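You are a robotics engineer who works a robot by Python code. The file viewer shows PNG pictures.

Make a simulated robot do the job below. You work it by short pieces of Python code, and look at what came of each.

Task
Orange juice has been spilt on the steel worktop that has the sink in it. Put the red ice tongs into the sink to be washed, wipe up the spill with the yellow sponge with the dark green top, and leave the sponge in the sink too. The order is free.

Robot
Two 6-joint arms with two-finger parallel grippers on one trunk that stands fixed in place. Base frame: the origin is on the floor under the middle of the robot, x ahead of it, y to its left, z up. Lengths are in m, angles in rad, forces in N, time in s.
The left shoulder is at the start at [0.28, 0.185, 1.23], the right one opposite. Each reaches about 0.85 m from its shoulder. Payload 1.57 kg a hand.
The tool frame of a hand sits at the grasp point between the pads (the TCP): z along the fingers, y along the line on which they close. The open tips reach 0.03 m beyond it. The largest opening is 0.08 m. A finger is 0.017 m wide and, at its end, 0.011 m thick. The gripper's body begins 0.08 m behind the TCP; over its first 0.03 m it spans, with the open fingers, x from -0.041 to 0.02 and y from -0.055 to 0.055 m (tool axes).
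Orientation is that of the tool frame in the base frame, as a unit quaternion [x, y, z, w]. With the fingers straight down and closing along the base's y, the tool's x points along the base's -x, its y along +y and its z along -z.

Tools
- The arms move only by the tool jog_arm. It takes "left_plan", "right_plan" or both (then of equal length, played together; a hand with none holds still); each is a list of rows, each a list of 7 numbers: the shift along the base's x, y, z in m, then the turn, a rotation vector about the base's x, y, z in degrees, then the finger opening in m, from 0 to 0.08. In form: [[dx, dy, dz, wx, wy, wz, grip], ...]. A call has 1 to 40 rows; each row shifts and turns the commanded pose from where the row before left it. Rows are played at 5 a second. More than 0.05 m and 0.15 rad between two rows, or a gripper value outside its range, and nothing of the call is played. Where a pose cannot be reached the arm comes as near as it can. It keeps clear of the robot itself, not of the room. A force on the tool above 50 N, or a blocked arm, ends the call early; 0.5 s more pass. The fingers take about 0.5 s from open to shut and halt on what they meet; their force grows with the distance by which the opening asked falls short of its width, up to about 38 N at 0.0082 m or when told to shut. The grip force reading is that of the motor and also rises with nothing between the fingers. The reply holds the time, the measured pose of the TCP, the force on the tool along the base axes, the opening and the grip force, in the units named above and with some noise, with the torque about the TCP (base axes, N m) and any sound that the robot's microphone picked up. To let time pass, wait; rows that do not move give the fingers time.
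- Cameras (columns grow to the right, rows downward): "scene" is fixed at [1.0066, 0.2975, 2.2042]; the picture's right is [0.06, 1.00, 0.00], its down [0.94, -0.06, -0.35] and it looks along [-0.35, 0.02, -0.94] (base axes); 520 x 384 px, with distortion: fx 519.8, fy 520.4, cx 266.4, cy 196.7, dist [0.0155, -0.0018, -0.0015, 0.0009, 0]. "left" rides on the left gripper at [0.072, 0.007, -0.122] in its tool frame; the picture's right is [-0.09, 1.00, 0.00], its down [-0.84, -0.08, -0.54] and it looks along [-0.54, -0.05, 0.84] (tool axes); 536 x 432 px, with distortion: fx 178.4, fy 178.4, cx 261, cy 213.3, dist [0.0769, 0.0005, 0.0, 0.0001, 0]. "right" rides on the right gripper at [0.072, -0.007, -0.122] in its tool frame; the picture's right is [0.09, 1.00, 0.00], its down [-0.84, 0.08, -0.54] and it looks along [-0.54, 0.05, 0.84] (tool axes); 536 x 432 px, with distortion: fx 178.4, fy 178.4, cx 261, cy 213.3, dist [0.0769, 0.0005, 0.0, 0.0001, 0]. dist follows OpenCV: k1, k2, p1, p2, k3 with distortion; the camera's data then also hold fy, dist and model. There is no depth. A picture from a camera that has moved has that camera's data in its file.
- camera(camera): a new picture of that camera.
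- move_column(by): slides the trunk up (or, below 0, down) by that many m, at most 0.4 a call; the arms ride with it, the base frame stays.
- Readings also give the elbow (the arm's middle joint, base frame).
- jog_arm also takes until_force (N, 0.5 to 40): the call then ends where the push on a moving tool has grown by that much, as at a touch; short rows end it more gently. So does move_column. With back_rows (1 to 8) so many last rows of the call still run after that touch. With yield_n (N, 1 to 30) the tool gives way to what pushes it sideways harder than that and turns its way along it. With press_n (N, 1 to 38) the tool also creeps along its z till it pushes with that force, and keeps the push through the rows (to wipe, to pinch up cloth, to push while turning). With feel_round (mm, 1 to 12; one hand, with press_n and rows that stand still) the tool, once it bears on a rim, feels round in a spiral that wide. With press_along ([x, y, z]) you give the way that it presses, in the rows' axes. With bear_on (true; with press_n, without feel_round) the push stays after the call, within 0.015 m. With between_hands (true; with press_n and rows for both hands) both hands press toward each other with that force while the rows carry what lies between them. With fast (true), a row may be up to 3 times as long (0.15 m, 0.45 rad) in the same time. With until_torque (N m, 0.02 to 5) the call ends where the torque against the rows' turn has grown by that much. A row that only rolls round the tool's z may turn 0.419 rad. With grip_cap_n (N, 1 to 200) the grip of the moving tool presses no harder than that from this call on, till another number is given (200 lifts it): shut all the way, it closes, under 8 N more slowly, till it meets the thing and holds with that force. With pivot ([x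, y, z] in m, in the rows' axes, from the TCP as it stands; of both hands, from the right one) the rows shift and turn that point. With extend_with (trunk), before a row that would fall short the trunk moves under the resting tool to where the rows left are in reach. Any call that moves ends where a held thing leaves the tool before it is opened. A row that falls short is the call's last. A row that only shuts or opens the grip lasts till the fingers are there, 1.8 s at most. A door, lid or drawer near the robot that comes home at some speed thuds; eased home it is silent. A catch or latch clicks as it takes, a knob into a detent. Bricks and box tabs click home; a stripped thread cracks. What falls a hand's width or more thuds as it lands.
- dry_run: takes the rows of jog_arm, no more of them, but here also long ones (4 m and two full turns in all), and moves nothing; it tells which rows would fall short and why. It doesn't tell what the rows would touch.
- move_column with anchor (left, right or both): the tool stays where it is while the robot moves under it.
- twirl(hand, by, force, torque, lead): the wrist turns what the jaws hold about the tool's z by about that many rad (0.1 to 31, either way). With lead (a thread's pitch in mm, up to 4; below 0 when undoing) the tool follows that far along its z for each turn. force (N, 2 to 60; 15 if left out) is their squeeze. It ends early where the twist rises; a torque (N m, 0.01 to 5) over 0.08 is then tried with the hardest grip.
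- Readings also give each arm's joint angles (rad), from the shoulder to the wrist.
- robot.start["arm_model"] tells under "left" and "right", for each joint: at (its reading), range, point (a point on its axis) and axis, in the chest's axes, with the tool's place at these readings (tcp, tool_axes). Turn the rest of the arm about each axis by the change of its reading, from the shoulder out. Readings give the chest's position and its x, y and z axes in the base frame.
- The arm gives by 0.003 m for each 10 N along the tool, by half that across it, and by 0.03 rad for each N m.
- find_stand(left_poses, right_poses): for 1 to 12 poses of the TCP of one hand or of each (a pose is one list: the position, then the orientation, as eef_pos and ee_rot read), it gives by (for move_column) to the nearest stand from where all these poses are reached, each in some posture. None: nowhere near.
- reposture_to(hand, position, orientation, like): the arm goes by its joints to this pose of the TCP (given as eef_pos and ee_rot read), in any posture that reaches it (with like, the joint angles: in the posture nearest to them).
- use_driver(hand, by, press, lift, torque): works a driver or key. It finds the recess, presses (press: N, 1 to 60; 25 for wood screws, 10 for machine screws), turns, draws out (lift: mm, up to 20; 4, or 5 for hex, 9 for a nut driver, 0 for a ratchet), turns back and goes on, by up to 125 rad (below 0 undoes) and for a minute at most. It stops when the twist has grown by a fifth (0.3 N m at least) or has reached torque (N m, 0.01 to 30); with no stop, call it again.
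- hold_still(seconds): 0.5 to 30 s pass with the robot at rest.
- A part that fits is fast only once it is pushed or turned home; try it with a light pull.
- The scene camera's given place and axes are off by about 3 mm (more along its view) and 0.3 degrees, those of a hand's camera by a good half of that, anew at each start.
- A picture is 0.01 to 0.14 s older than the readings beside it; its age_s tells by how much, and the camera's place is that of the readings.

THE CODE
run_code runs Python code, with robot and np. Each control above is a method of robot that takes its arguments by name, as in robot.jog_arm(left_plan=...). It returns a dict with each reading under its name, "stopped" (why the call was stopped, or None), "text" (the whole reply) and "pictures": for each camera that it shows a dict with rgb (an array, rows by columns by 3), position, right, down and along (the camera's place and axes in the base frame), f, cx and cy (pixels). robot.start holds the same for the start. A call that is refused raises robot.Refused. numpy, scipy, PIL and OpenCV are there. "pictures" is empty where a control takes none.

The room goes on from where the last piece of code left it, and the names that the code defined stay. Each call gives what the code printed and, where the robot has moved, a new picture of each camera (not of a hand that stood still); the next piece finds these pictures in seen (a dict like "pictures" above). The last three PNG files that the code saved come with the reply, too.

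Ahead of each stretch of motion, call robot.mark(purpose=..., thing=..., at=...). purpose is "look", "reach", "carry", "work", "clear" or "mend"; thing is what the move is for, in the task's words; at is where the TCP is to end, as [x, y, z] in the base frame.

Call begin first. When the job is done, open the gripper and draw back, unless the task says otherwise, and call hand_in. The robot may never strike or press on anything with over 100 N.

Request:
begin()

```text
The code runs in /workdir/runs/start0.
time: 0.0
left_eef_pos: [0.425, 0.4026, 1.1494]
left_ee_rot: [0.0, 1.0, 0.0, 0.0]
left_wrist_force: [0.4, -0.2, -0.2]
left_moment: [0.01, -0.01, 0.02]
left_width: 0.08
left_grip_force: 0.1
left_joint angles: [0.983, -0.009, 0.0, 2.381, 0.0, 0.77, -0.983]
left_elbow: [0.2994, 0.212, 1.5603]
right_eef_pos: [0.6052, 0.0762, 1.2145]
right_ee_rot: [0.0, 1.0, -0.001, 0.0]
right_wrist_force: [-1.1, -0.7, -0.6]
right_moment: [0.02, 0.03, 0.02]
right_width: 0.0802
right_grip_force: 0.1
right_joint angles: [-0.677, 0.319, 0.0, 1.689, 0.0, 1.133, 0.677]
right_elbow: [0.3871, -0.0987, 1.5336]
trunk travel left (down, up): [-0.825, 0.165]
chest position: [0.2804, -0.0003, 1.2305]
chest axes: [[1.0, -0.0002, -0.0001], [0.0002, 1.0, -0.0001], [0.0001, 0.0001, 1.0]]
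at 0 s; pictures: scene, right, left
```

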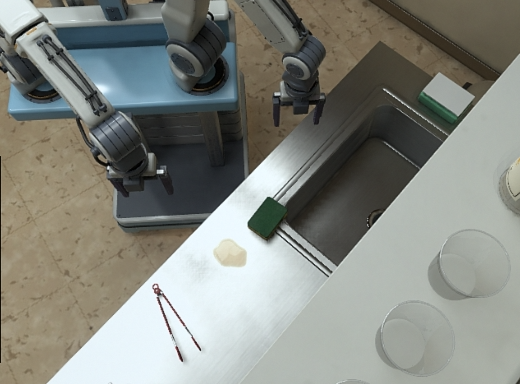

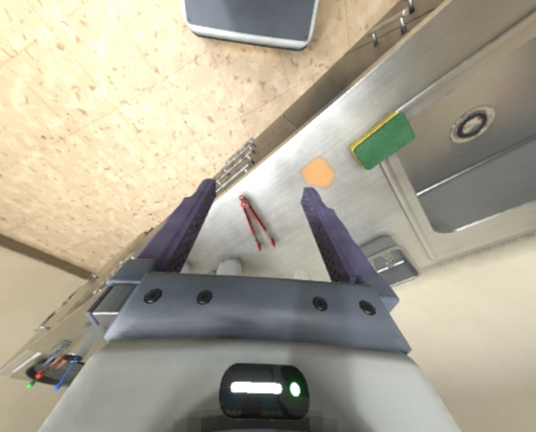

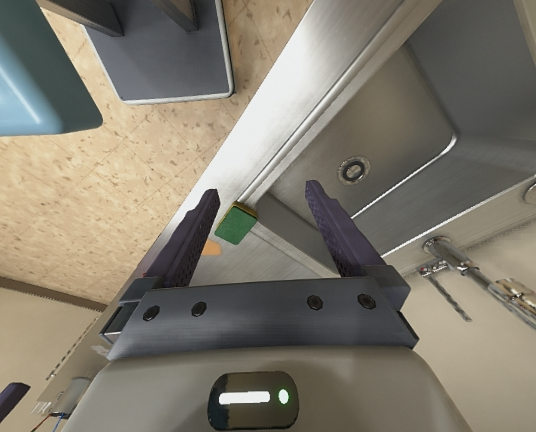

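```python
from PIL import Image
import cv2
S=robot.start
print(S.keys())
for k,p in S['pictures'].items():
    print(k,{a:(b if a!='rgb' else b.shape) for a,b in p.items()})
print(S['arm_model'])
def save(img,name,box=None,sc=3):
    im=Image.fromarray(img)
    if box: im=im.crop(box)
    im=im.resize((im.width*sc,im.height*sc),Image.BICUBIC); im.save(name)
save(S['pictures']['scene']['rgb'],'s.png',sc=3)
save(S['pictures']['right']['rgb'],'r.png',(180,60,536,330),sc=4)
save(S['pictures']['left']['rgb'],'l.png',(130,0,536,340),sc=3)
```

```text
dict_keys(['stopped', 'text', 'time', 'left_eef_pos', 'left_ee_rot', 'left_wrist_force', 'left_moment', 'left_width', 'left_grip_force', 'left_joint angles', 'left_elbow', 'right_eef_pos', 'right_ee_rot', 'right_wrist_force', 'right_moment', 'right_width', 'right_grip_force', 'right_joint angles', 'right_elbow', 'trunk travel left (down, up)', 'chest position', 'chest axes', 'pictures', 'arm_model'])
scene {'position': array([1.0066, 0.2975, 2.2042]), 'right': array([0.06  , 0.9982, 0.    ]), 'down': array([ 0.9359, -0.0563, -0.3478]), 'along': array([-0.3472,  0.0209, -0.9376]), 'f': 519.8, 'cx': 266.4, 'cy': 196.7, 'fy': 520.4, 'dist': array([ 0.0155, -0.0018, -0.0015,  0.0009,  0.    ]), 'model': 'radial', 'age_s': 0.031, 'rgb': (384, 520, 3)}
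right {'position': array([0.5324, 0.0691, 1.3349]), 'right': array([-0.0919,  0.9958, -0.002 ]), 'down': array([0.837 , 0.0784, 0.5416]), 'along': array([ 0.5395,  0.0481, -0.8406]), 'f': 178.4, 'cx': 261.0, 'cy': 213.3, 'fy': 178.4, 'dist': array([0.0769, 0.0005, 0.    , 0.0001, 0.    ]), 'model': 'radial', 'age_s': 0.038, 'rgb': (432, 536, 3)}
left {'position': array([0.3531, 0.4102, 1.2713]), 'right': array([0.0928, 0.9957, 0.    ]), 'down': array([ 0.8364, -0.078 ,  0.5425]), 'along': array([ 0.5402, -0.0503, -0.84  ]), 'f': 178.4, 'cx': 261.0, 'cy': 213.3, 'fy': 178.4, 'dist': array([0.0769, 0.0005, 0.    , 0.0001, 0.    ]), 'model': 'radial', 'age_s': 0.026, 'rgb': (432, 536, 3)}
{'left': {'at': [0.98297, -0.00873, 0.0, 2.37993, -0.00017, 0.77039, -0.98314], 'range': [[-1.95477, 1.95477], [-0.31416, 2.70526], [0.0, 0.0], [0.03491, 2.56563], [-2.86234, 2.86234], [-2.00713, 2.00713], [-3.00197, 3.00197]], 'point': [[-0.0001, 0.1849, -0.0999], [-0.0001, 0.1849, 0.0001], [-0.0006, 0.1842, 0.0987], [0.018, 0.2121, 0.329], [0.0681, 0.2873, 0.2868], [0.1447, 0.4021, 0.1446], [0.1446, 0.4021, 0.0746]], 'axis': [[-0.0001, -0.0001, 1.0], [-0.8321, 0.5546, 0.0], [0.0, 0.0, 0.0], [-0.8321, 0.5546, 0.0], [-0.3862, -0.5795, 0.7177], [-0.8321, 0.5547, 0.0001], [0.0, -0.0001, 1.0]], 'slides': [False, False, False, False, False, False, False], 'tcp': [0.1446, 0.4021, -0.0804], 'tool_axes': [[-1.0, 0.0002, 0.0], [0.0002, 1.0, 0.0001], [0.0, 0.0001, -1.0]]}, 'right': {'at': [-0.67771, 0.32009, 0.0, 1.68965, 0.0, 1.13185, 0.67789], 'range': [[-1.95477, 1.95477], [-0.31416, 2.70526], [0.0, 0.0], [0.03491, 2.56563], [-2.86234, 2.86234], [-2.00713, 2.00713], [-3.00197, 3.00197]], 'point': [[-0.0001, -0.1851, -0.0999], [-0.0001, -0.1851, 0.0001], [0.0241, -0.1656, 0.0937], [0.1067, -0.0991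, 0.3009], [0.1842, -0.0367, 0.2934], [0.3239, 0.0757, 0.2092], [0.3239, 0.0757, 0.1392]], 'axis': [[0.0001, 0.0001, -1.0], [-0.627, 0.779, 0.0], [0.0, 0.0, 0.0], [-0.627, 0.779, 0.0], [0.7052, 0.5676, -0.4249], [-0.6271, 0.779, -0.0001], [0.0001, 0.0, -1.0]], 'slides': [False, False, False, False, False, False, False], 'tcp': [0.3239, 0.0757, -0.0158], 'tool_axes': [[-1.0, 0.0001, -0.0001], [0.0001, 1.0, 0.0], [0.0001, 0.0, -1.0]]}}
at 0 s; pictures: s.png, r.png, l.png
```

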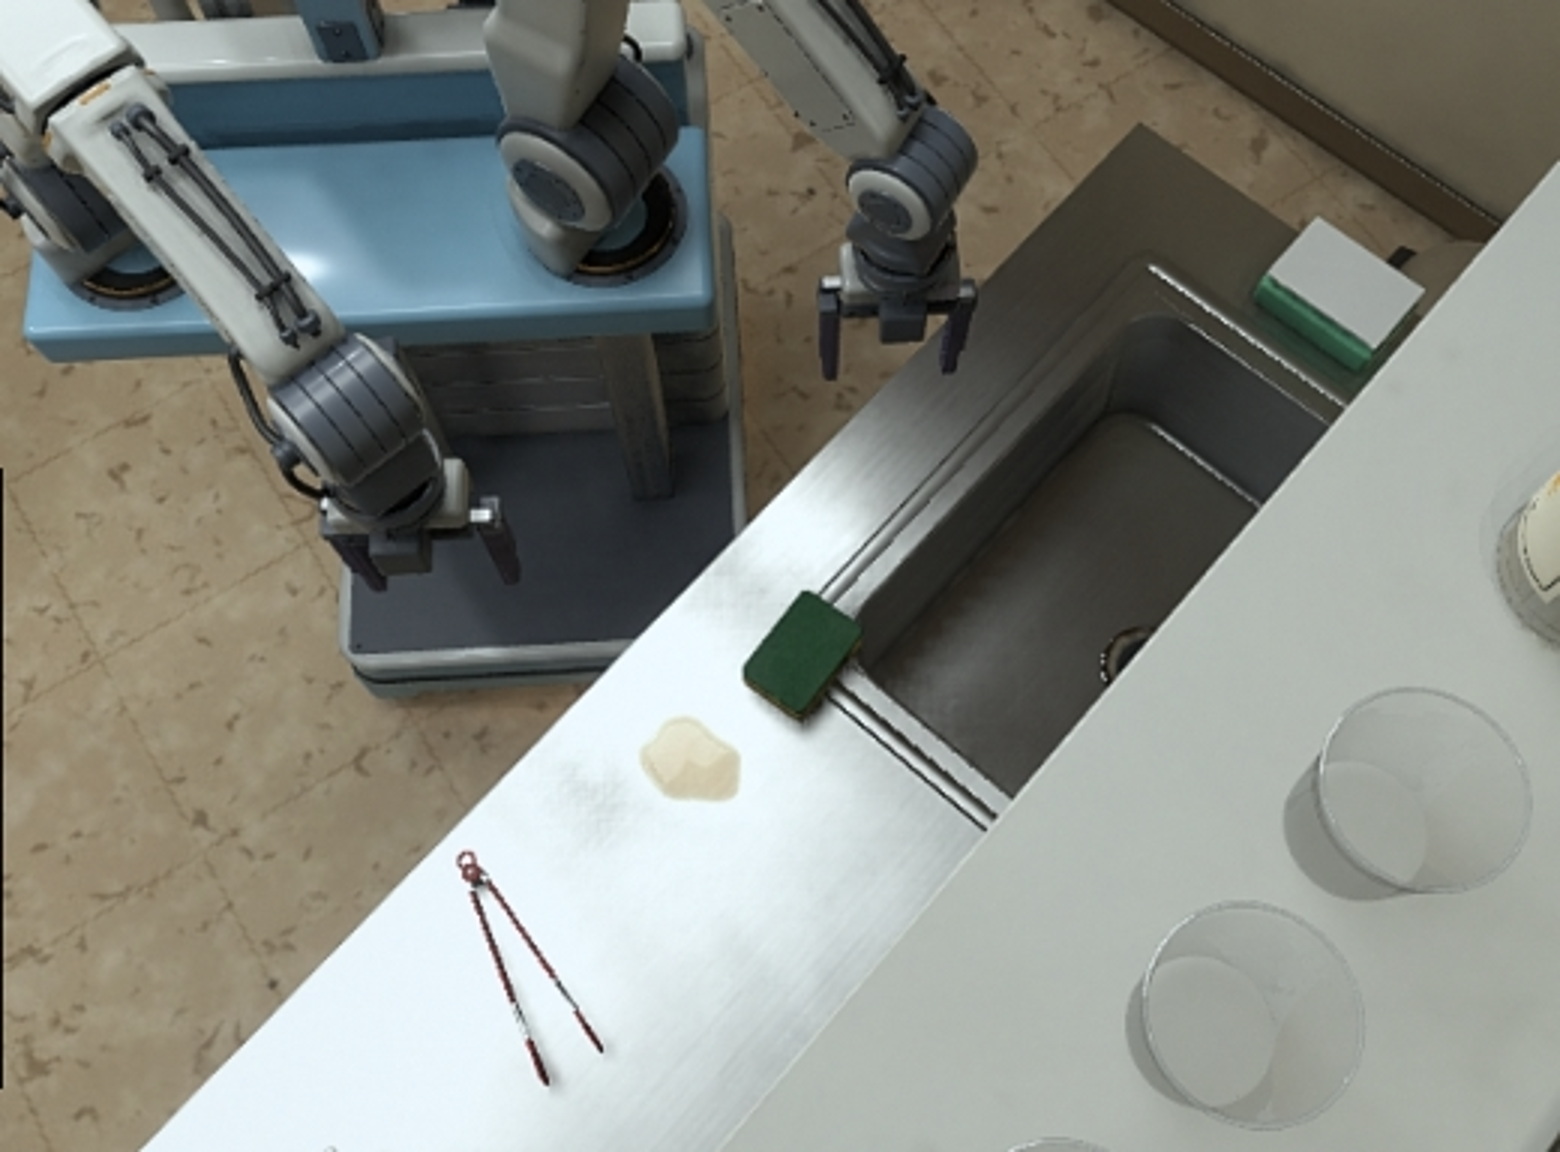

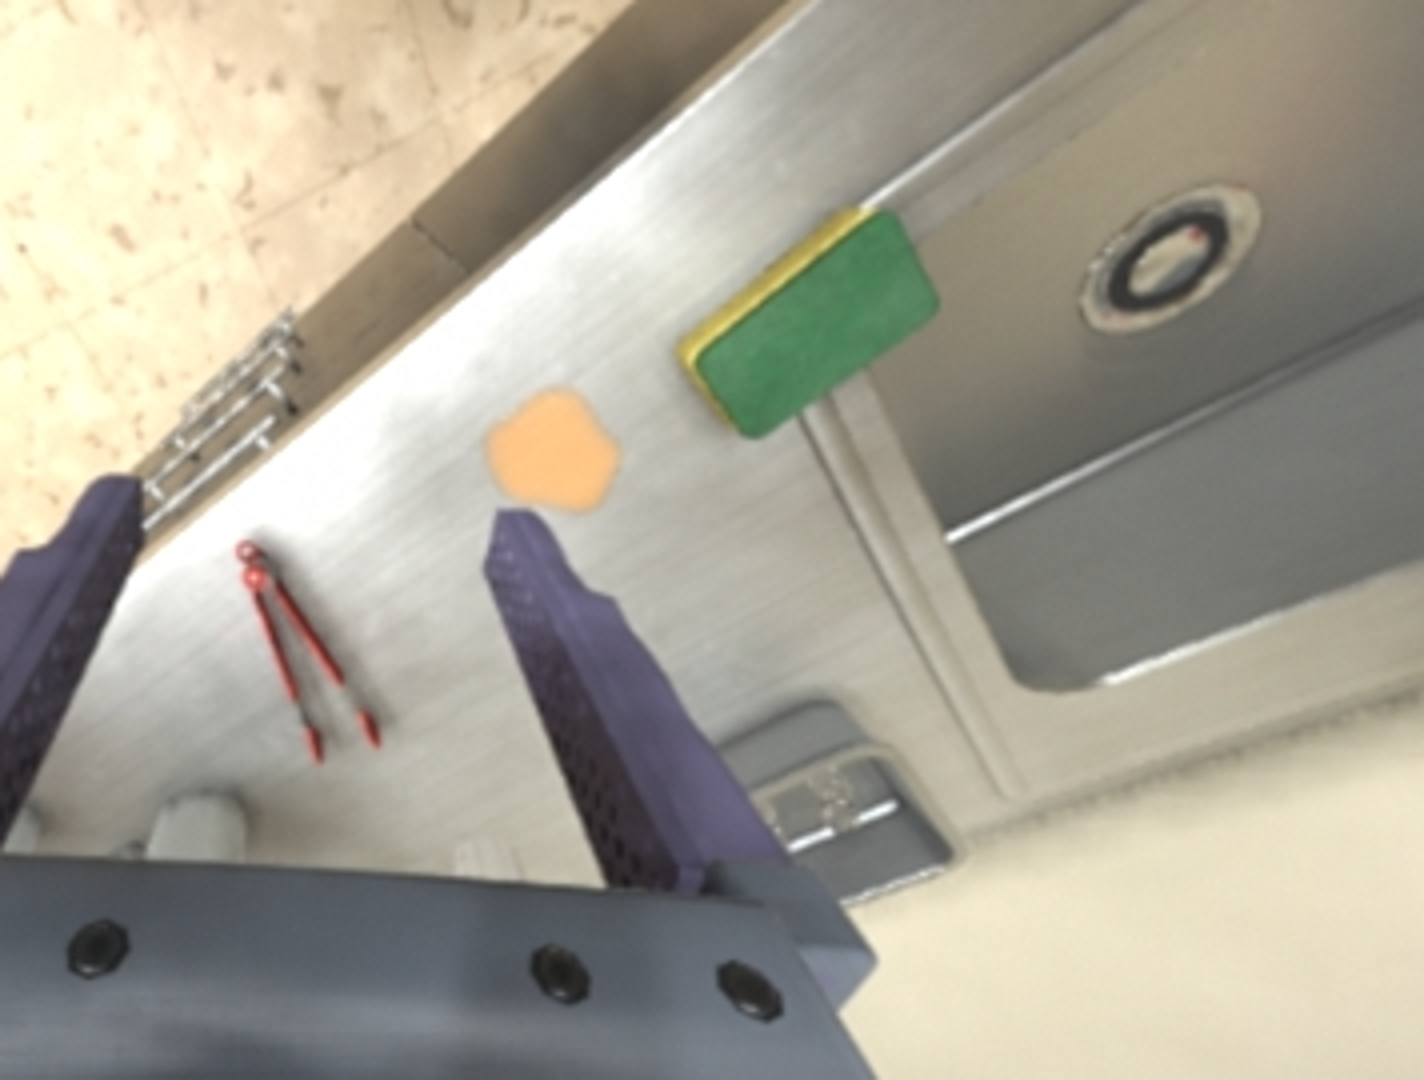

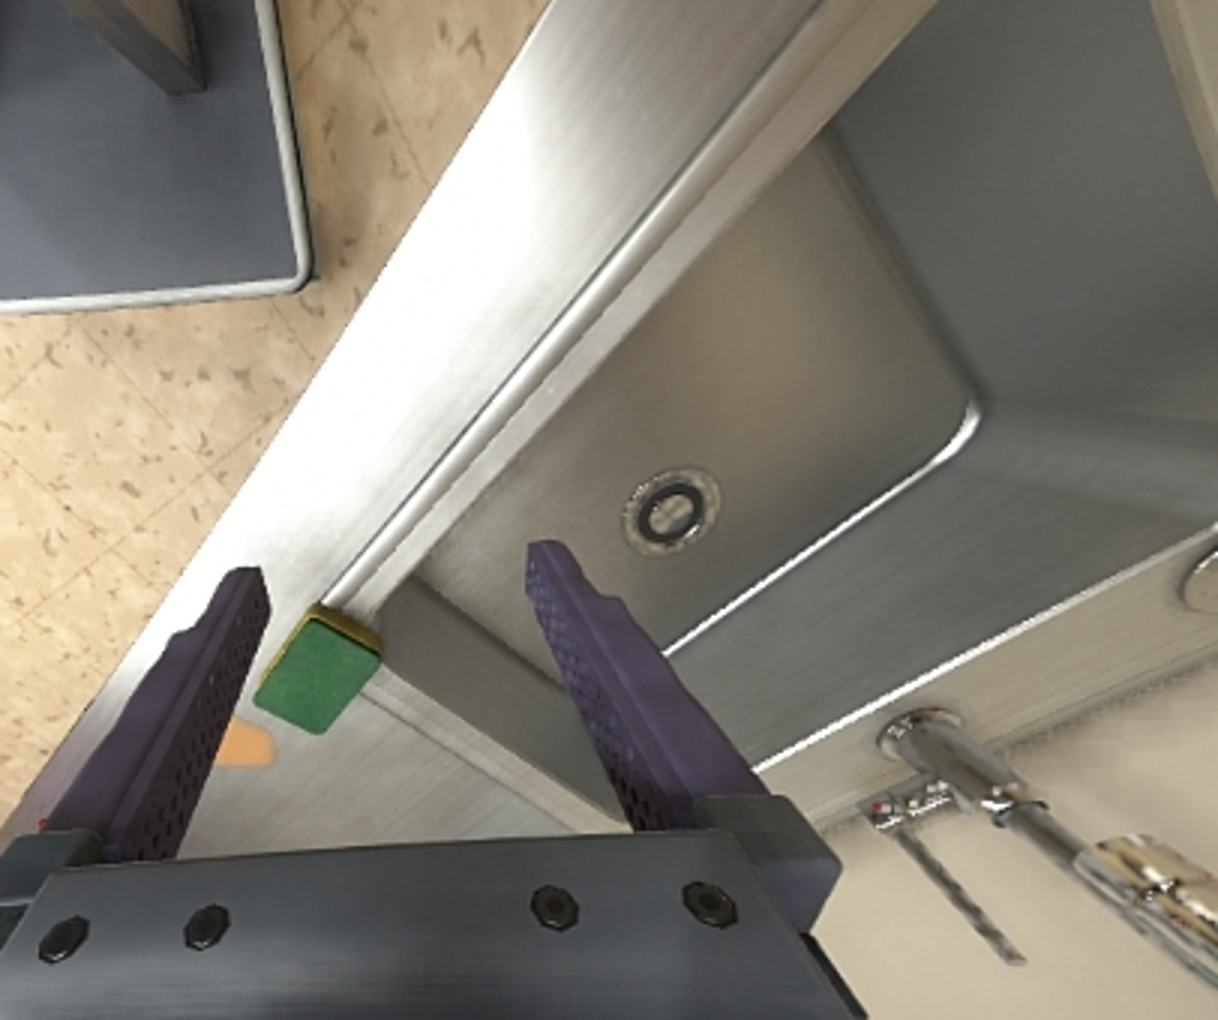

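```python
from scipy.spatial.transform import Rotation as Rot
def Kd(p): return np.array([[p['f'],0,p['cx']],[0,p.get('fy',p['f']),p['cy']],[0,0,1.]]),np.array(p['dist'],float)
def ray(p,uv):
    K,d=Kd(p)
    n=cv2.undistortPointsIter(np.array([[uv]],float),K,d,None,None,(3,100,1e-9))[0,0]
    v=n[0]*np.array(p['right'])+n[1]*np.array(p['down'])+np.array(p['along'])
    return np.array(p['position']),v/np.linalg.norm(v)
def onz(p,uv,z):
    o,v=ray(p,uv); return o+v*(z-o[2])/v[2]
def proj(p,X):
    X=np.atleast_2d(np.array(X,float))-p['position']
    c=np.stack([X@p['right'],X@p['down'],X@p['along']],1)
    K,d=Kd(p)
    return cv2.projectPoints(c,np.zeros(3),np.zeros(3),K,d)[0][:,0]
def tri(obs):
    A=np.zeros((3,3));b=np.zeros(3)
    for p,uv in obs:
        o,v=ray(p,uv);M=np.eye(3)-np.outer(v,v);A+=M;b+=M@o
    X=np.linalg.solve(A,b)
    return X,[np.round(proj(p,X)[0]-uv,1) for p,uv in obs]
np.set_printoptions(precision=4,suppress=True)
P=S['pictures'];sc,R0,L0=P['scene'],P['right'],P['left']
s=lambda x,y:(sc,(x/3-.5,y/3-.5))
r=lambda x,y:(R0,(180+x/4-.5,60+y/4-.5))
l=lambda x,y:(L0,(130+x/3-.5,y/3-.5))
print('ring',tri([s(466,860),r(247,551)]))
print('hinge',tri([s(473,876),r(256,577)]))
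print('tip1',tri([s(547,1084),r(320,762)]))
print('tip2',tri([s(602,1051),r(379,748)]))
print('spill',tri([s(690,760),r(553,452)]))
print('sp A',tri([s(806,590),r(886,208),l(313,617)]))
print('sp B',tri([s(864,630),r(943,303),l(384,657)]))
print('sp C',tri([s(800,716),r(750,443),l(321,737)]))
print('sp D',tri([s(740,675),r(692,358),l(251,701)]))
print('drain',tri([r(1170,260),l(671,513)]))
save(sc['rgb'],'s1.png',(130,170,330,384),sc=6)
```

```text
ring (array([0.7512, 0.0372, 0.925 ]), [array([ 0.1, -0. ]), array([-0.,  0.])])
hinge (array([0.766 , 0.0443, 0.9317]), [array([-0., -0.]), array([0., 0.])])
tip1 (array([0.9314, 0.1017, 0.9255]), [array([-0.6,  0.1]), array([ 0.4, -0.1])])
tip2 (array([0.9096, 0.1453, 0.9285]), [array([-0.6,  0.2]), array([ 0.5, -0.1])])
spill (array([0.6742, 0.2222, 0.9079]), [array([-0.3,  0.2]), array([ 0.4, -0.2])])
sp A (array([0.5395, 0.3312, 0.938 ]), [array([0.4, 1. ]), array([ 1.8, -0.6]), array([-1.4, -0.6])])
sp B (array([0.5778, 0.3786, 0.9388]), [array([0.4, 0.5]), array([1.3, 0.4]), array([-1.2, -0.8])])
sp C (array([0.6514, 0.3186, 0.9401]), [array([0.1, 0.7]), array([1.4, 0.4]), array([-1.1, -0.8])])
sp D (array([0.6108, 0.2701, 0.9378]), [array([0.2, 0.3]), array([0.7, 0.7]), array([-0.9, -0.7])])
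drain (array([0.5698, 0.6716, 0.7302]), [array([0.4, 0.8]), array([-0.4, -0.6])])
at 0 s; pictures: s1.png
```

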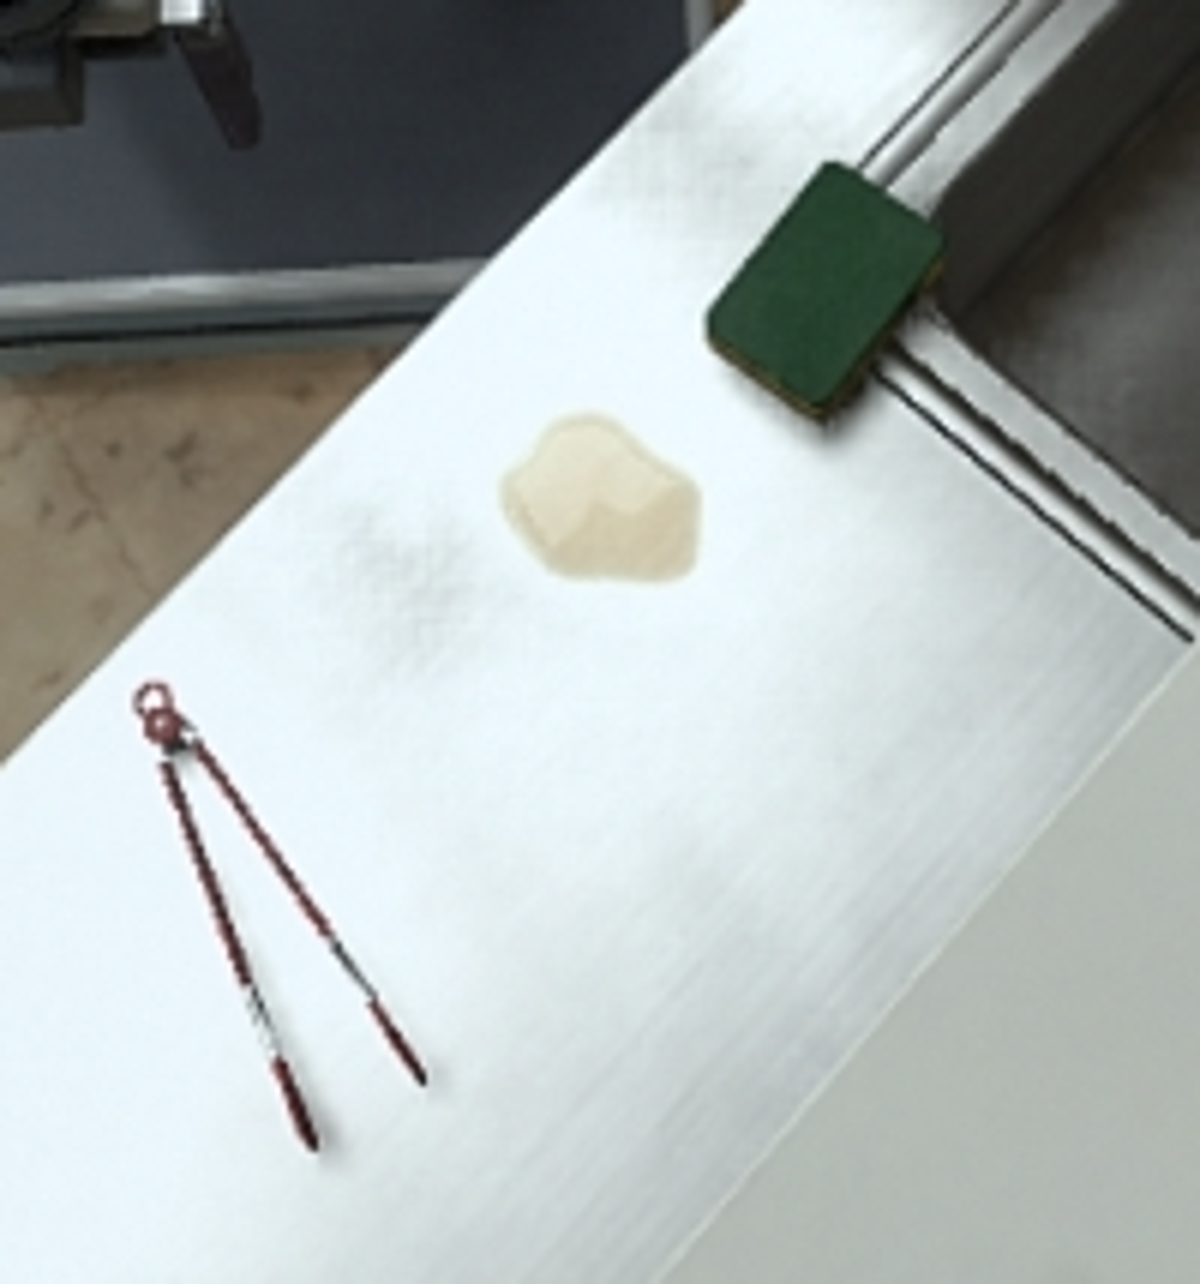

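```python
def topmap(p,z,x0,x1,y0,y1,res=0.001,grid=0.1):
    xs=np.arange(x0,x1,res);ys=np.arange(y0,y1,res)
    X,Y=np.meshgrid(xs,ys,indexing='ij')
    pts=np.stack([X.ravel(),Y.ravel(),np.full(X.size,z)],1)-p['position']
    c=np.stack([pts@p['right'],pts@p['down'],pts@p['along']],1)
    a=c[:,0]/c[:,2];b=c[:,1]/c[:,2];r2=a*a+b*b
    k1,k2,p1,p2,k3=p['dist'];f=1+k1*r2+k2*r2**2+k3*r2**3
    u=p['f']*(a*f+2*p1*a*b+p2*(r2+2*a*a))+p['cx'];v=p.get('fy',p['f'])*(b*f+p1*(r2+2*b*b)+2*p2*a*b)+p['cy']
    u[c[:,2]<=0]=-9
    im=cv2.remap(p['rgb'],u.reshape(X.shape).astype('f4'),v.reshape(X.shape).astype('f4'),cv2.INTER_CUBIC)
    im=np.ascontiguousarray(im)
    if grid:
        for gx in np.arange(np.ceil(x0/grid)*grid,x1,grid):
            i=int(round((gx-x0)/res));cv2.line(im,(0,i),(im.shape[1],i),(0,120,255),1);cv2.putText(im,'%.2f'%gx,(2,i-2),0,0.4,(255,0,0),1)
        for gy in np.arange(np.ceil(y0/grid)*grid,y1,grid):
            j=int(round((gy-y0)/res));cv2.line(im,(j,0),(j,im.shape[0]),(0,120,255),1);cv2.putText(im,'%.2f'%gy,(j+2,12),0,0.4,(255,0,0),1)
    return im
for n,p in (('ms',sc),('mr',R0),('ml',L0)):
    Image.fromarray(topmap(p,0.91,0.1,1.3,-0.2,1.2,0.00125)).save(n+'.png')
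for z in (1.4,1.5,1.6):
    print(z,onz(sc,(519,54),z),onz(sc,(241,383),z))
```

```text
1.4 [0.4601 0.7917 1.4   ] [0.9951 0.2611 1.4   ]
1.5 [0.5281 0.7302 1.5   ] [0.9965 0.2656 1.5   ]
1.6 [0.596  0.6688 1.6   ] [0.998  0.2701 1.6   ]
at 0 s; pictures: ms.png, mr.png, ml.png
```

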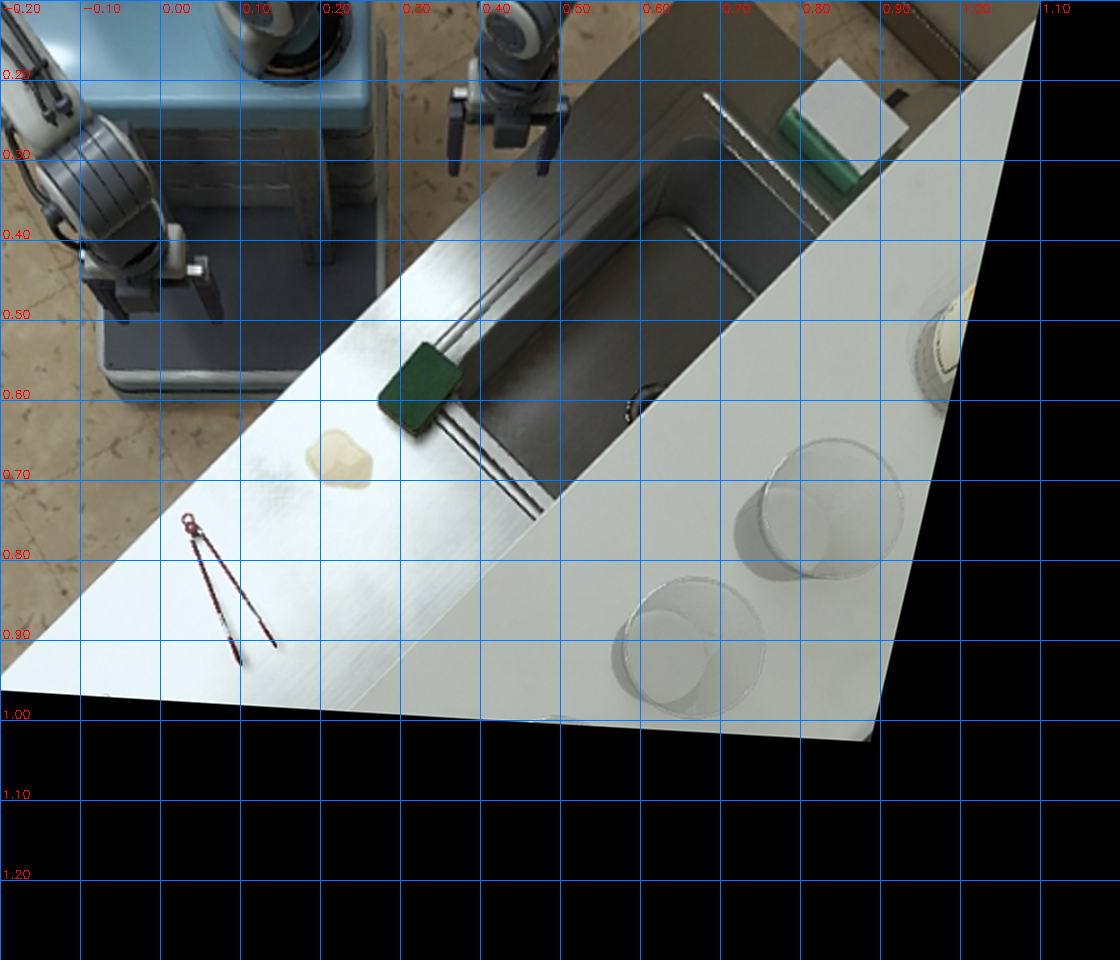

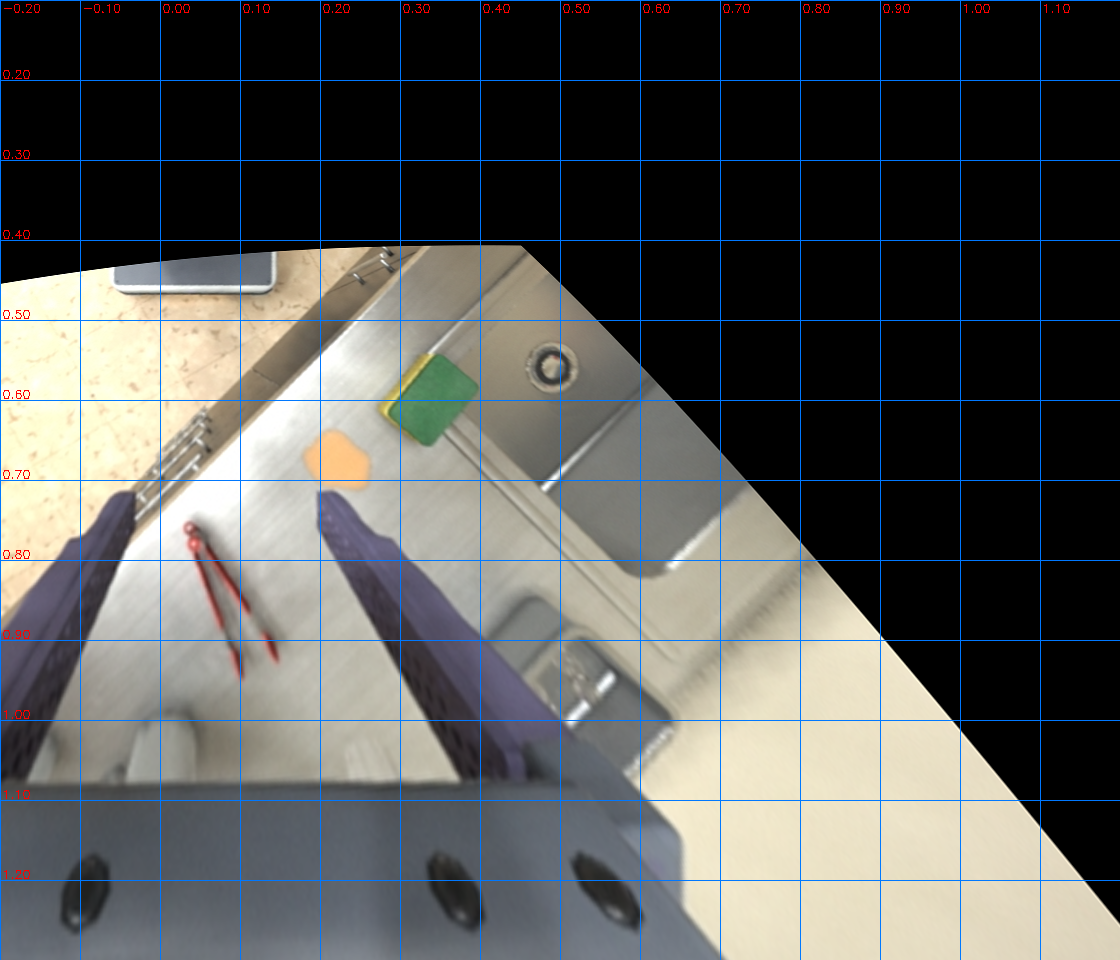

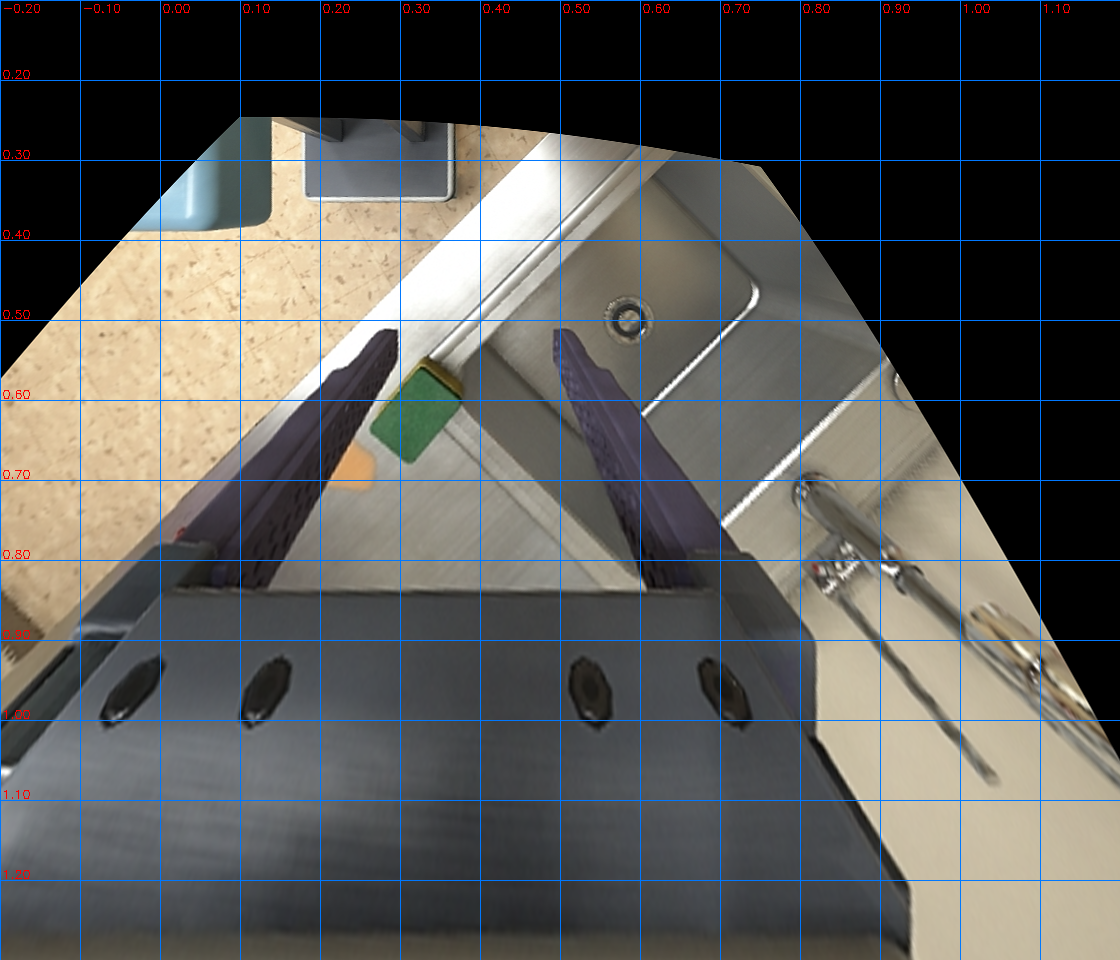

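```python
U=np.array([-1,1,0])/2**.5;W=np.array([1,1,0])/2**.5
def uw(X): return np.array([X@U,X@W,X[2]])
def xy(u,w,z): return u*U+w*W+np.array([0,0,z])
save(L0['rgb'],'l.png',(380,180,536,380),sc=6)
save(R0['rgb'],'r.png',(215,175,305,265),sc=12)
for w in (0.85,0.9,0.95,1.0,1.09):
    o,v=ray(L0,(500,287));print(w,uw(o+v*(w-o@W)/(v@W)))
print('sink corners')
for uv in [(870/3,675/3),(1005/3,795/3),(860/3,615/3),(1120/3,340/3),(1170/3,320/3),(1330/3,430/3)]: print(uw(onz(sc,uv,0.912)))
print('floor edges')
for q in [l(665,655),l(930,465),l(965,400),l(830,140),l(430,585),l(550,680),r(950,537)]: print(uw(onz(*q,0.73)))
def quat(yaw): return (Rot.from_euler('z',yaw,degrees=True)*Rot.from_quat([0,1,0,0])).as_quat()
poses=[[0.835,0.08,0.935,*quat(27)],[0.835,0.08,1.02,*quat(27)],[*xy(0.17,0.79,0.755),*quat(60)],[*xy(-0.02,0.79,0.76),*quat(0)],[0.595,0.325,0.94,*quat(-38)],[0.70,0.19,0.94,*quat(-38)]]
print(robot.find_stand(left_poses=[list(map(float,p)) for p in poses]))
```

```text
0.85 [0.063  0.85   1.1356]
0.9 [0.0667 0.9    1.1137]
0.95 [0.0703 0.95   1.0918]
1.0 [0.074  1.     1.0699]
1.09 [0.0805 1.09   1.0305]
sink corners
[-0.1606  0.702   0.912 ]
[-0.1654  0.8559  0.912 ]
[-0.1247  0.6596  0.912 ]
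[0.2437 0.6635 0.912 ]
[0.2917 0.6857 0.912 ]
[0.2965 0.8644 0.912 ]
floor edges
[-0.0363  1.0254  0.73  ]
[0.2422 1.023  0.73  ]
[0.2824 0.9861 0.73  ]
[0.2923 0.7305 0.73  ]
[-0.145   0.7455  0.73  ]
[-0.1486  0.9498  0.73  ]
[-0.0945  1.0166  0.73  ]
{'stopped': None, 'text': 'by: None', 'by': None, 'pictures': {}}
at 0 s; pictures: scene, l.png, r.png
```

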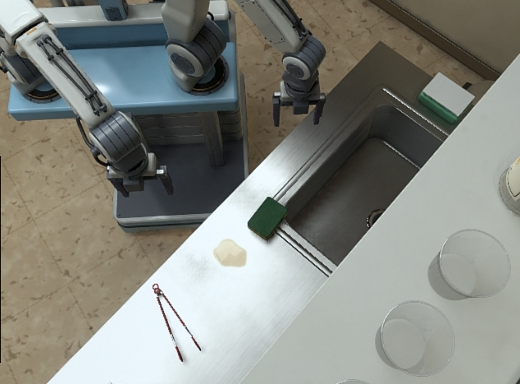

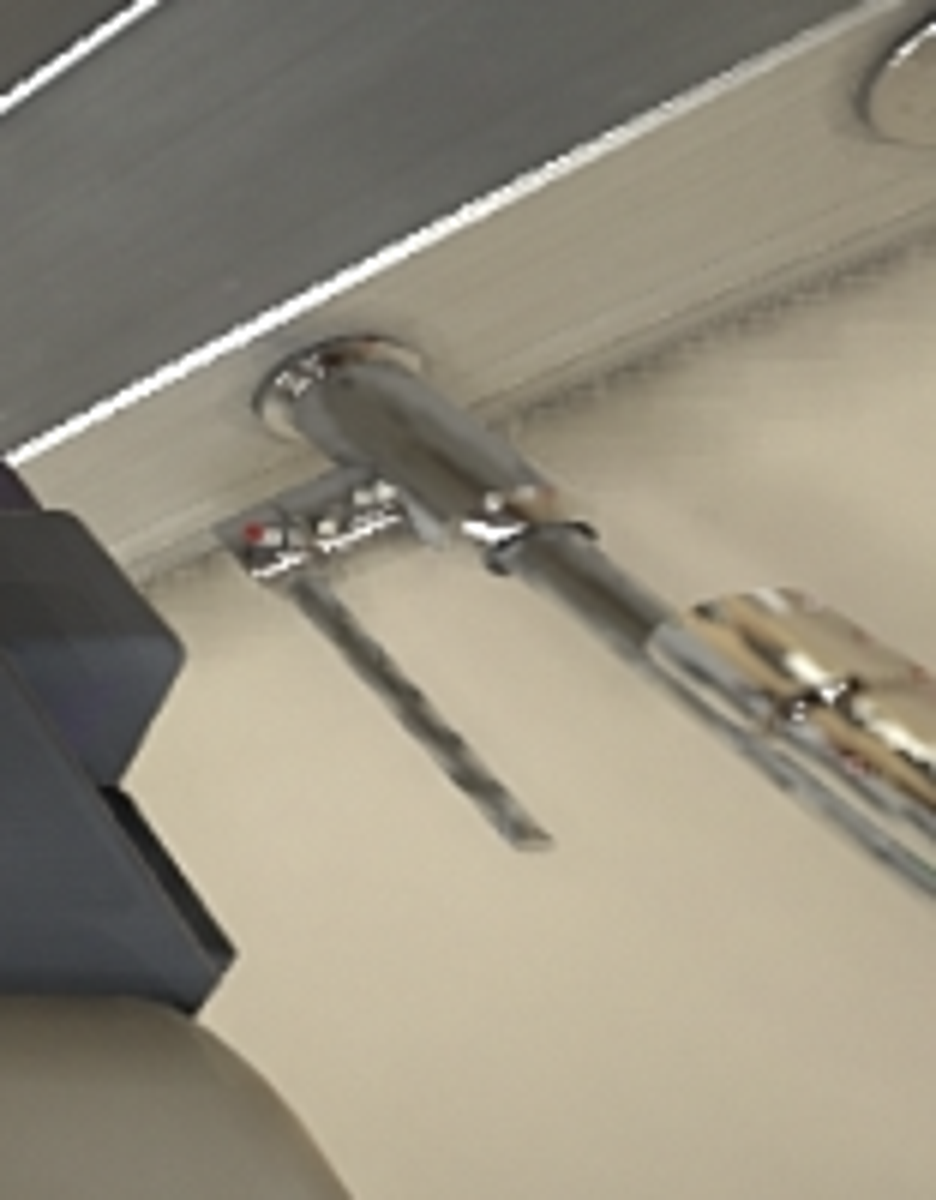

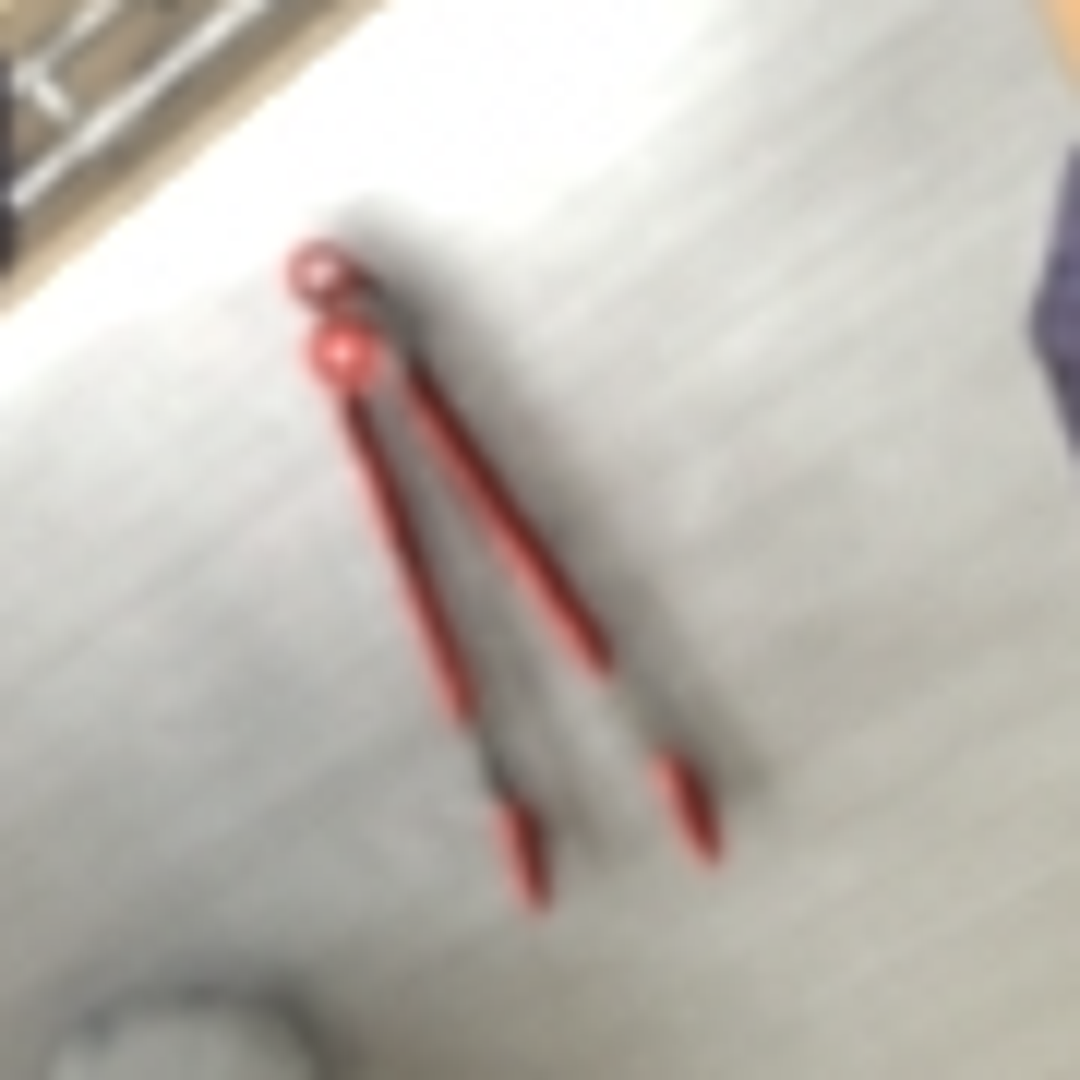

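```python
F=lambda p:list(map(float,p))
for p in poses:
    print(np.round(p[:3],3),robot.find_stand(left_poses=[F(p)])['by'],robot.find_stand(right_poses=[F(p)])['by'])
AM=S['arm_model']
def fk(hand,q,chest=np.array([0.2804,-0.0003,1.2305])):
    m=AM[hand];pts=[np.array(x,float) for x in m['point']]+[np.array(m['tcp'])];ax=[np.array(x,float) for x in m['axis']]
    Rt=np.array(m['tool_axes']).T
    for i in range(7):
        if np.linalg.norm(ax[i])<.5: continue
        Rr=Rot.from_rotvec(ax[i]/np.linalg.norm(ax[i])*(q[i]-m['at'][i])).as_matrix()
        for j in range(i+1,8): pts[j]=pts[i]+Rr@(pts[j]-pts[i])
        for j in range(i+1,7): ax[j]=Rr@ax[j]
        Rt=Rr@Rt
    return np.array(pts)+chest,Rt
from scipy.optimize import least_squares
def ik(hand,pos,Rm,q0=None,dz=0):
    m=AM[hand];q0=np.array(m['at'] if q0 is None else q0,float);idx=[0,1,3,4,5,6];rg=np.array(m['range'])[idx]
    ch=np.array([0.2804,-0.0003,1.2305+dz])
    def res(x):
        q=np.zeros(7);q[idx]=x;p,Rt=fk(hand,q,ch)
        return np.r_[p[-1]-pos,0.2*Rot.from_matrix(Rt@Rm.T).as_rotvec()]
    o=least_squares(res,np.clip(q0[idx],rg[:,0]+1e-3,rg[:,1]-1e-3),bounds=(rg[:,0],rg[:,1]))
    q=np.zeros(7);q[idx]=o.x
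    return q,np.linalg.norm(o.fun),fk(hand,q,ch)[0]
for p in poses:
    q,e,pts=ik('left',np.array(p[:3]),Rot.from_quat(p[3:]).as_matrix());print(q,round(e,4),pts[3],pts[5])
```

```text
[0.835 0.08  0.935] None None
[0.835 0.08  1.02 ] None None
[0.438 0.679 0.755] -0.2 None
[0.573 0.544 0.76 ] -0.1 None
[0.595 0.325 0.94 ] 0.0 None
[0.7  0.19 0.94] 0.0 0.0
[-0.1864  1.1899  0.      1.0774  0.0001  0.8743  0.6575] 0.0 [0.5931 0.1256 1.3197] [0.835  0.0799 1.16  ]
[-0.1864  1.025   0.      1.1098  0.0001  1.0069  0.6575] 0.0 [0.5744 0.1291 1.3708] [0.835  0.0799 1.245 ]
[ 1.2612  1.5431  0.      1.0178 -0.0002  0.5808 -0.2139] 0.0 [0.3807 0.4984 1.2042] [0.4385 0.6789 0.98  ]
[ 0.8884  1.4154  0.      1.3745 -0.0001  0.3517 -0.8884] 0.0 [0.4885 0.4408 1.2463] [0.5729 0.5445 0.985 ]
[ 0.4196  0.7623  0.      2.1815  0.0002  0.1979 -1.0831] 0.0 [0.511  0.2875 1.4437] [0.5951 0.325  1.165 ]
[ 0.0129  0.8582  0.      1.8763  0.0002  0.4071 -0.6764] 0.0 [0.5522 0.1881 1.4185] [0.7001 0.1899 1.165 ]
at 0 s; pictures: scene
```

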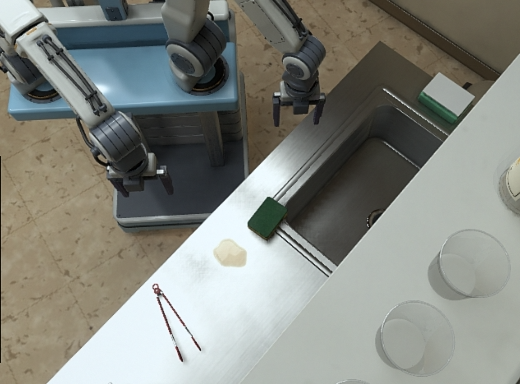

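```python
def dry(**k):
    try: print(robot.dry_run(**k)['text'])
    except robot.Refused as e: print('REF',e)
dry(left_plan=[[0.0,0,0,0,0,0,0.08],[0.41,-0.32,-0.12,0,0,27,0.08],[0,0,-0.09,0,0,0,0.08]],right_plan=[[-0.05,-0.3,0,0,0,0,0.08],[0,0,0,0,0,0,0.08],[0,0,0,0,0,0,0.08]])
dry(right_plan=[[0.23,0.0,-0.19,0,0,27,0.08],[0,0,-0.09,0,0,0,0.08]])
dry(left_plan=[[0.013,0.277,-0.12,0,0,60,0.08],[0,0,-0.27,0,0,0,0.08]])
dry(left_plan=[[0.148,0.142,-0.12,0,0,0,0.08],[0,0,-0.27,0,0,0,0.08]])
```

```text
every row is in reach
every row is in reach
every row is in reach
every row is in reach
at 0 s; pictures: scene
```

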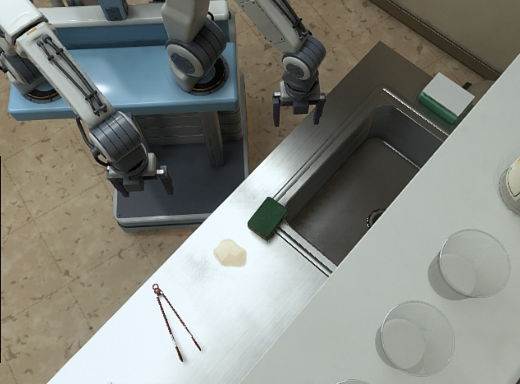

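```python
ST=dict(S)
def upd(o):
    global ST
    for k,v in o.items():
        if k!='pictures': ST[k]=v
    return o
def pose(h): return np.array(ST[h+'_eef_pos'],float),Rot.from_quat(ST[h+'_ee_rot'])
def RY(yaw): return Rot.from_quat(quat(yaw))
from scipy.interpolate import PchipInterpolator
def plan(h,wps,R1=None,g0=None,g1=None,n=None,v=0.035,rwin=(0,1),gwin=(0,1),smooth=0.04,start=None):
    p0,Ra=pose(h) if start is None else start
    pts=np.array([p0]+[np.array(w,float) for w in wps])
    d=np.r_[0,np.cumsum(np.linalg.norm(np.diff(pts,axis=0),axis=1))]
    ss=np.linspace(0,d[-1],600);C=np.stack([np.interp(ss,d,pts[:,i]) for i in range(3)],1)
    if len(pts)>2 and smooth>0:
        k=max(1,int(smooth/d[-1]*600));k=min(k,250)
        ext=np.r_[2*C[0]-C[k:0:-1],C,2*C[-1]-C[-2:-k-2:-1]]
        ker=np.hanning(2*k+1);ker/=ker.sum()
        C=np.stack([np.convolve(ext[:,i],ker,'valid') for i in range(3)],1)
    d2=np.r_[0,np.cumsum(np.linalg.norm(np.diff(C,axis=0),axis=1))]
    if n is None: n=int(np.ceil(d2[-1]/v))+2
    w=np.minimum(1,np.minimum(np.arange(1,n+1),np.arange(n,0,-1))/3.);f=np.r_[0,np.cumsum(w)]/w.sum()
    Pp=np.stack([np.interp(f*d2[-1],d2,C[:,i]) for i in range(3)],1)
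    rv=np.zeros(3) if R1 is None else (R1*Ra.inv()).as_rotvec(degrees=True)
    fr=np.clip((f-rwin[0])/(rwin[1]-rwin[0]),0,1);fg=np.clip((f-gwin[0])/(gwin[1]-gwin[0]),0,1)
    if g1 is None: g1=g0
    return [F([*(Pp[i+1]-Pp[i]),*(rv*(fr[i+1]-fr[i])),g0+(g1-g0)*fg[i+1]]) for i in range(n)]
def sim(h,rows):
    p,Rr=pose(h);q=ST[h+'_joint angles'];out=[]
    for w in rows:
        p=p+w[:3];Rr=Rot.from_rotvec(w[3:6],degrees=True)*Rr
        q,e,pts=ik(h,p,Rr.as_matrix(),q,ST['chest position'][2]-1.2305);out.append((q,e,pts))
    return out
def dense(pts): return np.concatenate([np.linspace(pts[i],pts[i+1],12) for i in range(1,7)])
def rep(o):
    upd(o);print({k:o[k] for k in o if k in('stopped','time','chest position') or any(t in k for t in('eef_pos','ee_rot','force','width','moment','sound'))})
    for ln in o['text'].split('\n'):
        if not ln.startswith(('left_','right_','time','chest','trunk')): print(ln)
hinge=np.array([0.766,0.0443]);tips=np.array([0.9205,0.1235]);td=(tips-hinge)/np.linalg.norm(tips-hinge)
g=hinge+0.072*td;print(g)
LP=plan('left',[[0.60,0.27,1.13],[0.78,0.11,1.08],[*g,1.02]],RY(27.2),0.08,0.065,smooth=0.08)
RP=plan('right',[[0.57,-0.22,1.2145]],None,0.08,n=11);RP+= [[0,0,0,0,0,0,0.08]]*(len(LP)-len(RP))
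print(len(LP),np.abs(np.array(LP)).max(0),np.abs(np.array(RP)).max(0))
a=sim('left',LP);b=sim('right',RP)
print([round(np.linalg.norm(dense(x[2])[:,None]-dense(y[2])[None],axis=2).min(),3) for x,y in zip(a,b)])
dry(left_plan=LP,right_plan=RP)
```

```text
[0.8301 0.0771]
18 [0.0272 0.0223 0.0221 0.     0.     1.7    0.0797] [0.0039 0.0329 0.     0.     0.     0.     0.08  ]
[np.float64(0.3), np.float64(0.308), np.float64(0.321), np.float64(0.333), np.float64(0.346), np.float64(0.358), np.float64(0.369), np.float64(0.37), np.float64(0.37), np.float64(0.37), np.float64(0.37), np.float64(0.37), np.float64(0.369), np.float64(0.365), np.float64(0.355), np.float64(0.347), np.float64(0.343), np.float64(0.341)]
every row is in reach
at 0 s; pictures: scene
```

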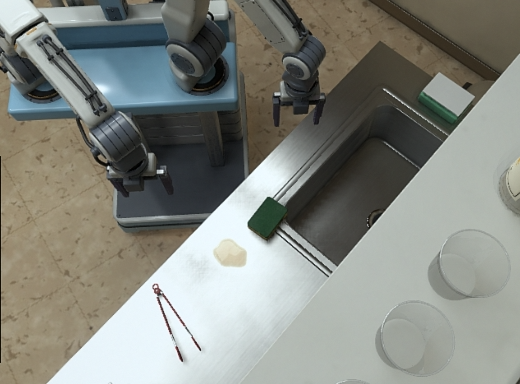

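```python
RP=plan('right',[[0.58,-0.16,1.2145]],None,0.08,n=10);RP+= [[0,0,0,0,0,0,0.08]]*(len(LP)-len(RP))
robot.mark(purpose='reach',thing='red ice tongs',at=F([*g,1.02]))
o=robot.jog_arm(left_plan=LP,right_plan=RP);rep(o);print(o['pictures'].keys())
```

```text
{'stopped': None, 'time': 4.2, 'left_eef_pos': [0.8306, 0.0758, 1.0184], 'left_ee_rot': [-0.235, 0.972, -0.001, -0.003], 'left_wrist_force': [0.7, 0.5, 0.3], 'left_moment': [0.03, -0.01, 0.0], 'left_width': 0.0653, 'left_grip_force': 0.1, 'right_eef_pos': [0.5776, -0.1598, 1.2142], 'right_ee_rot': [0.0, 1.0, -0.001, 0.0], 'right_wrist_force': [0.8, 0.0, -0.1], 'right_moment': [-0.01, 0.0, -0.02], 'right_width': 0.0802, 'right_grip_force': 0.0, 'chest position': [0.2805, -0.0003, 1.2305]}
left joints allow a turn about the tool's z of: [3.665, -2.269]
right joints allow a turn about the tool's z of: [2.793, -2.967]
dict_keys([])
at 4 s; pictures: scene, right, left
```

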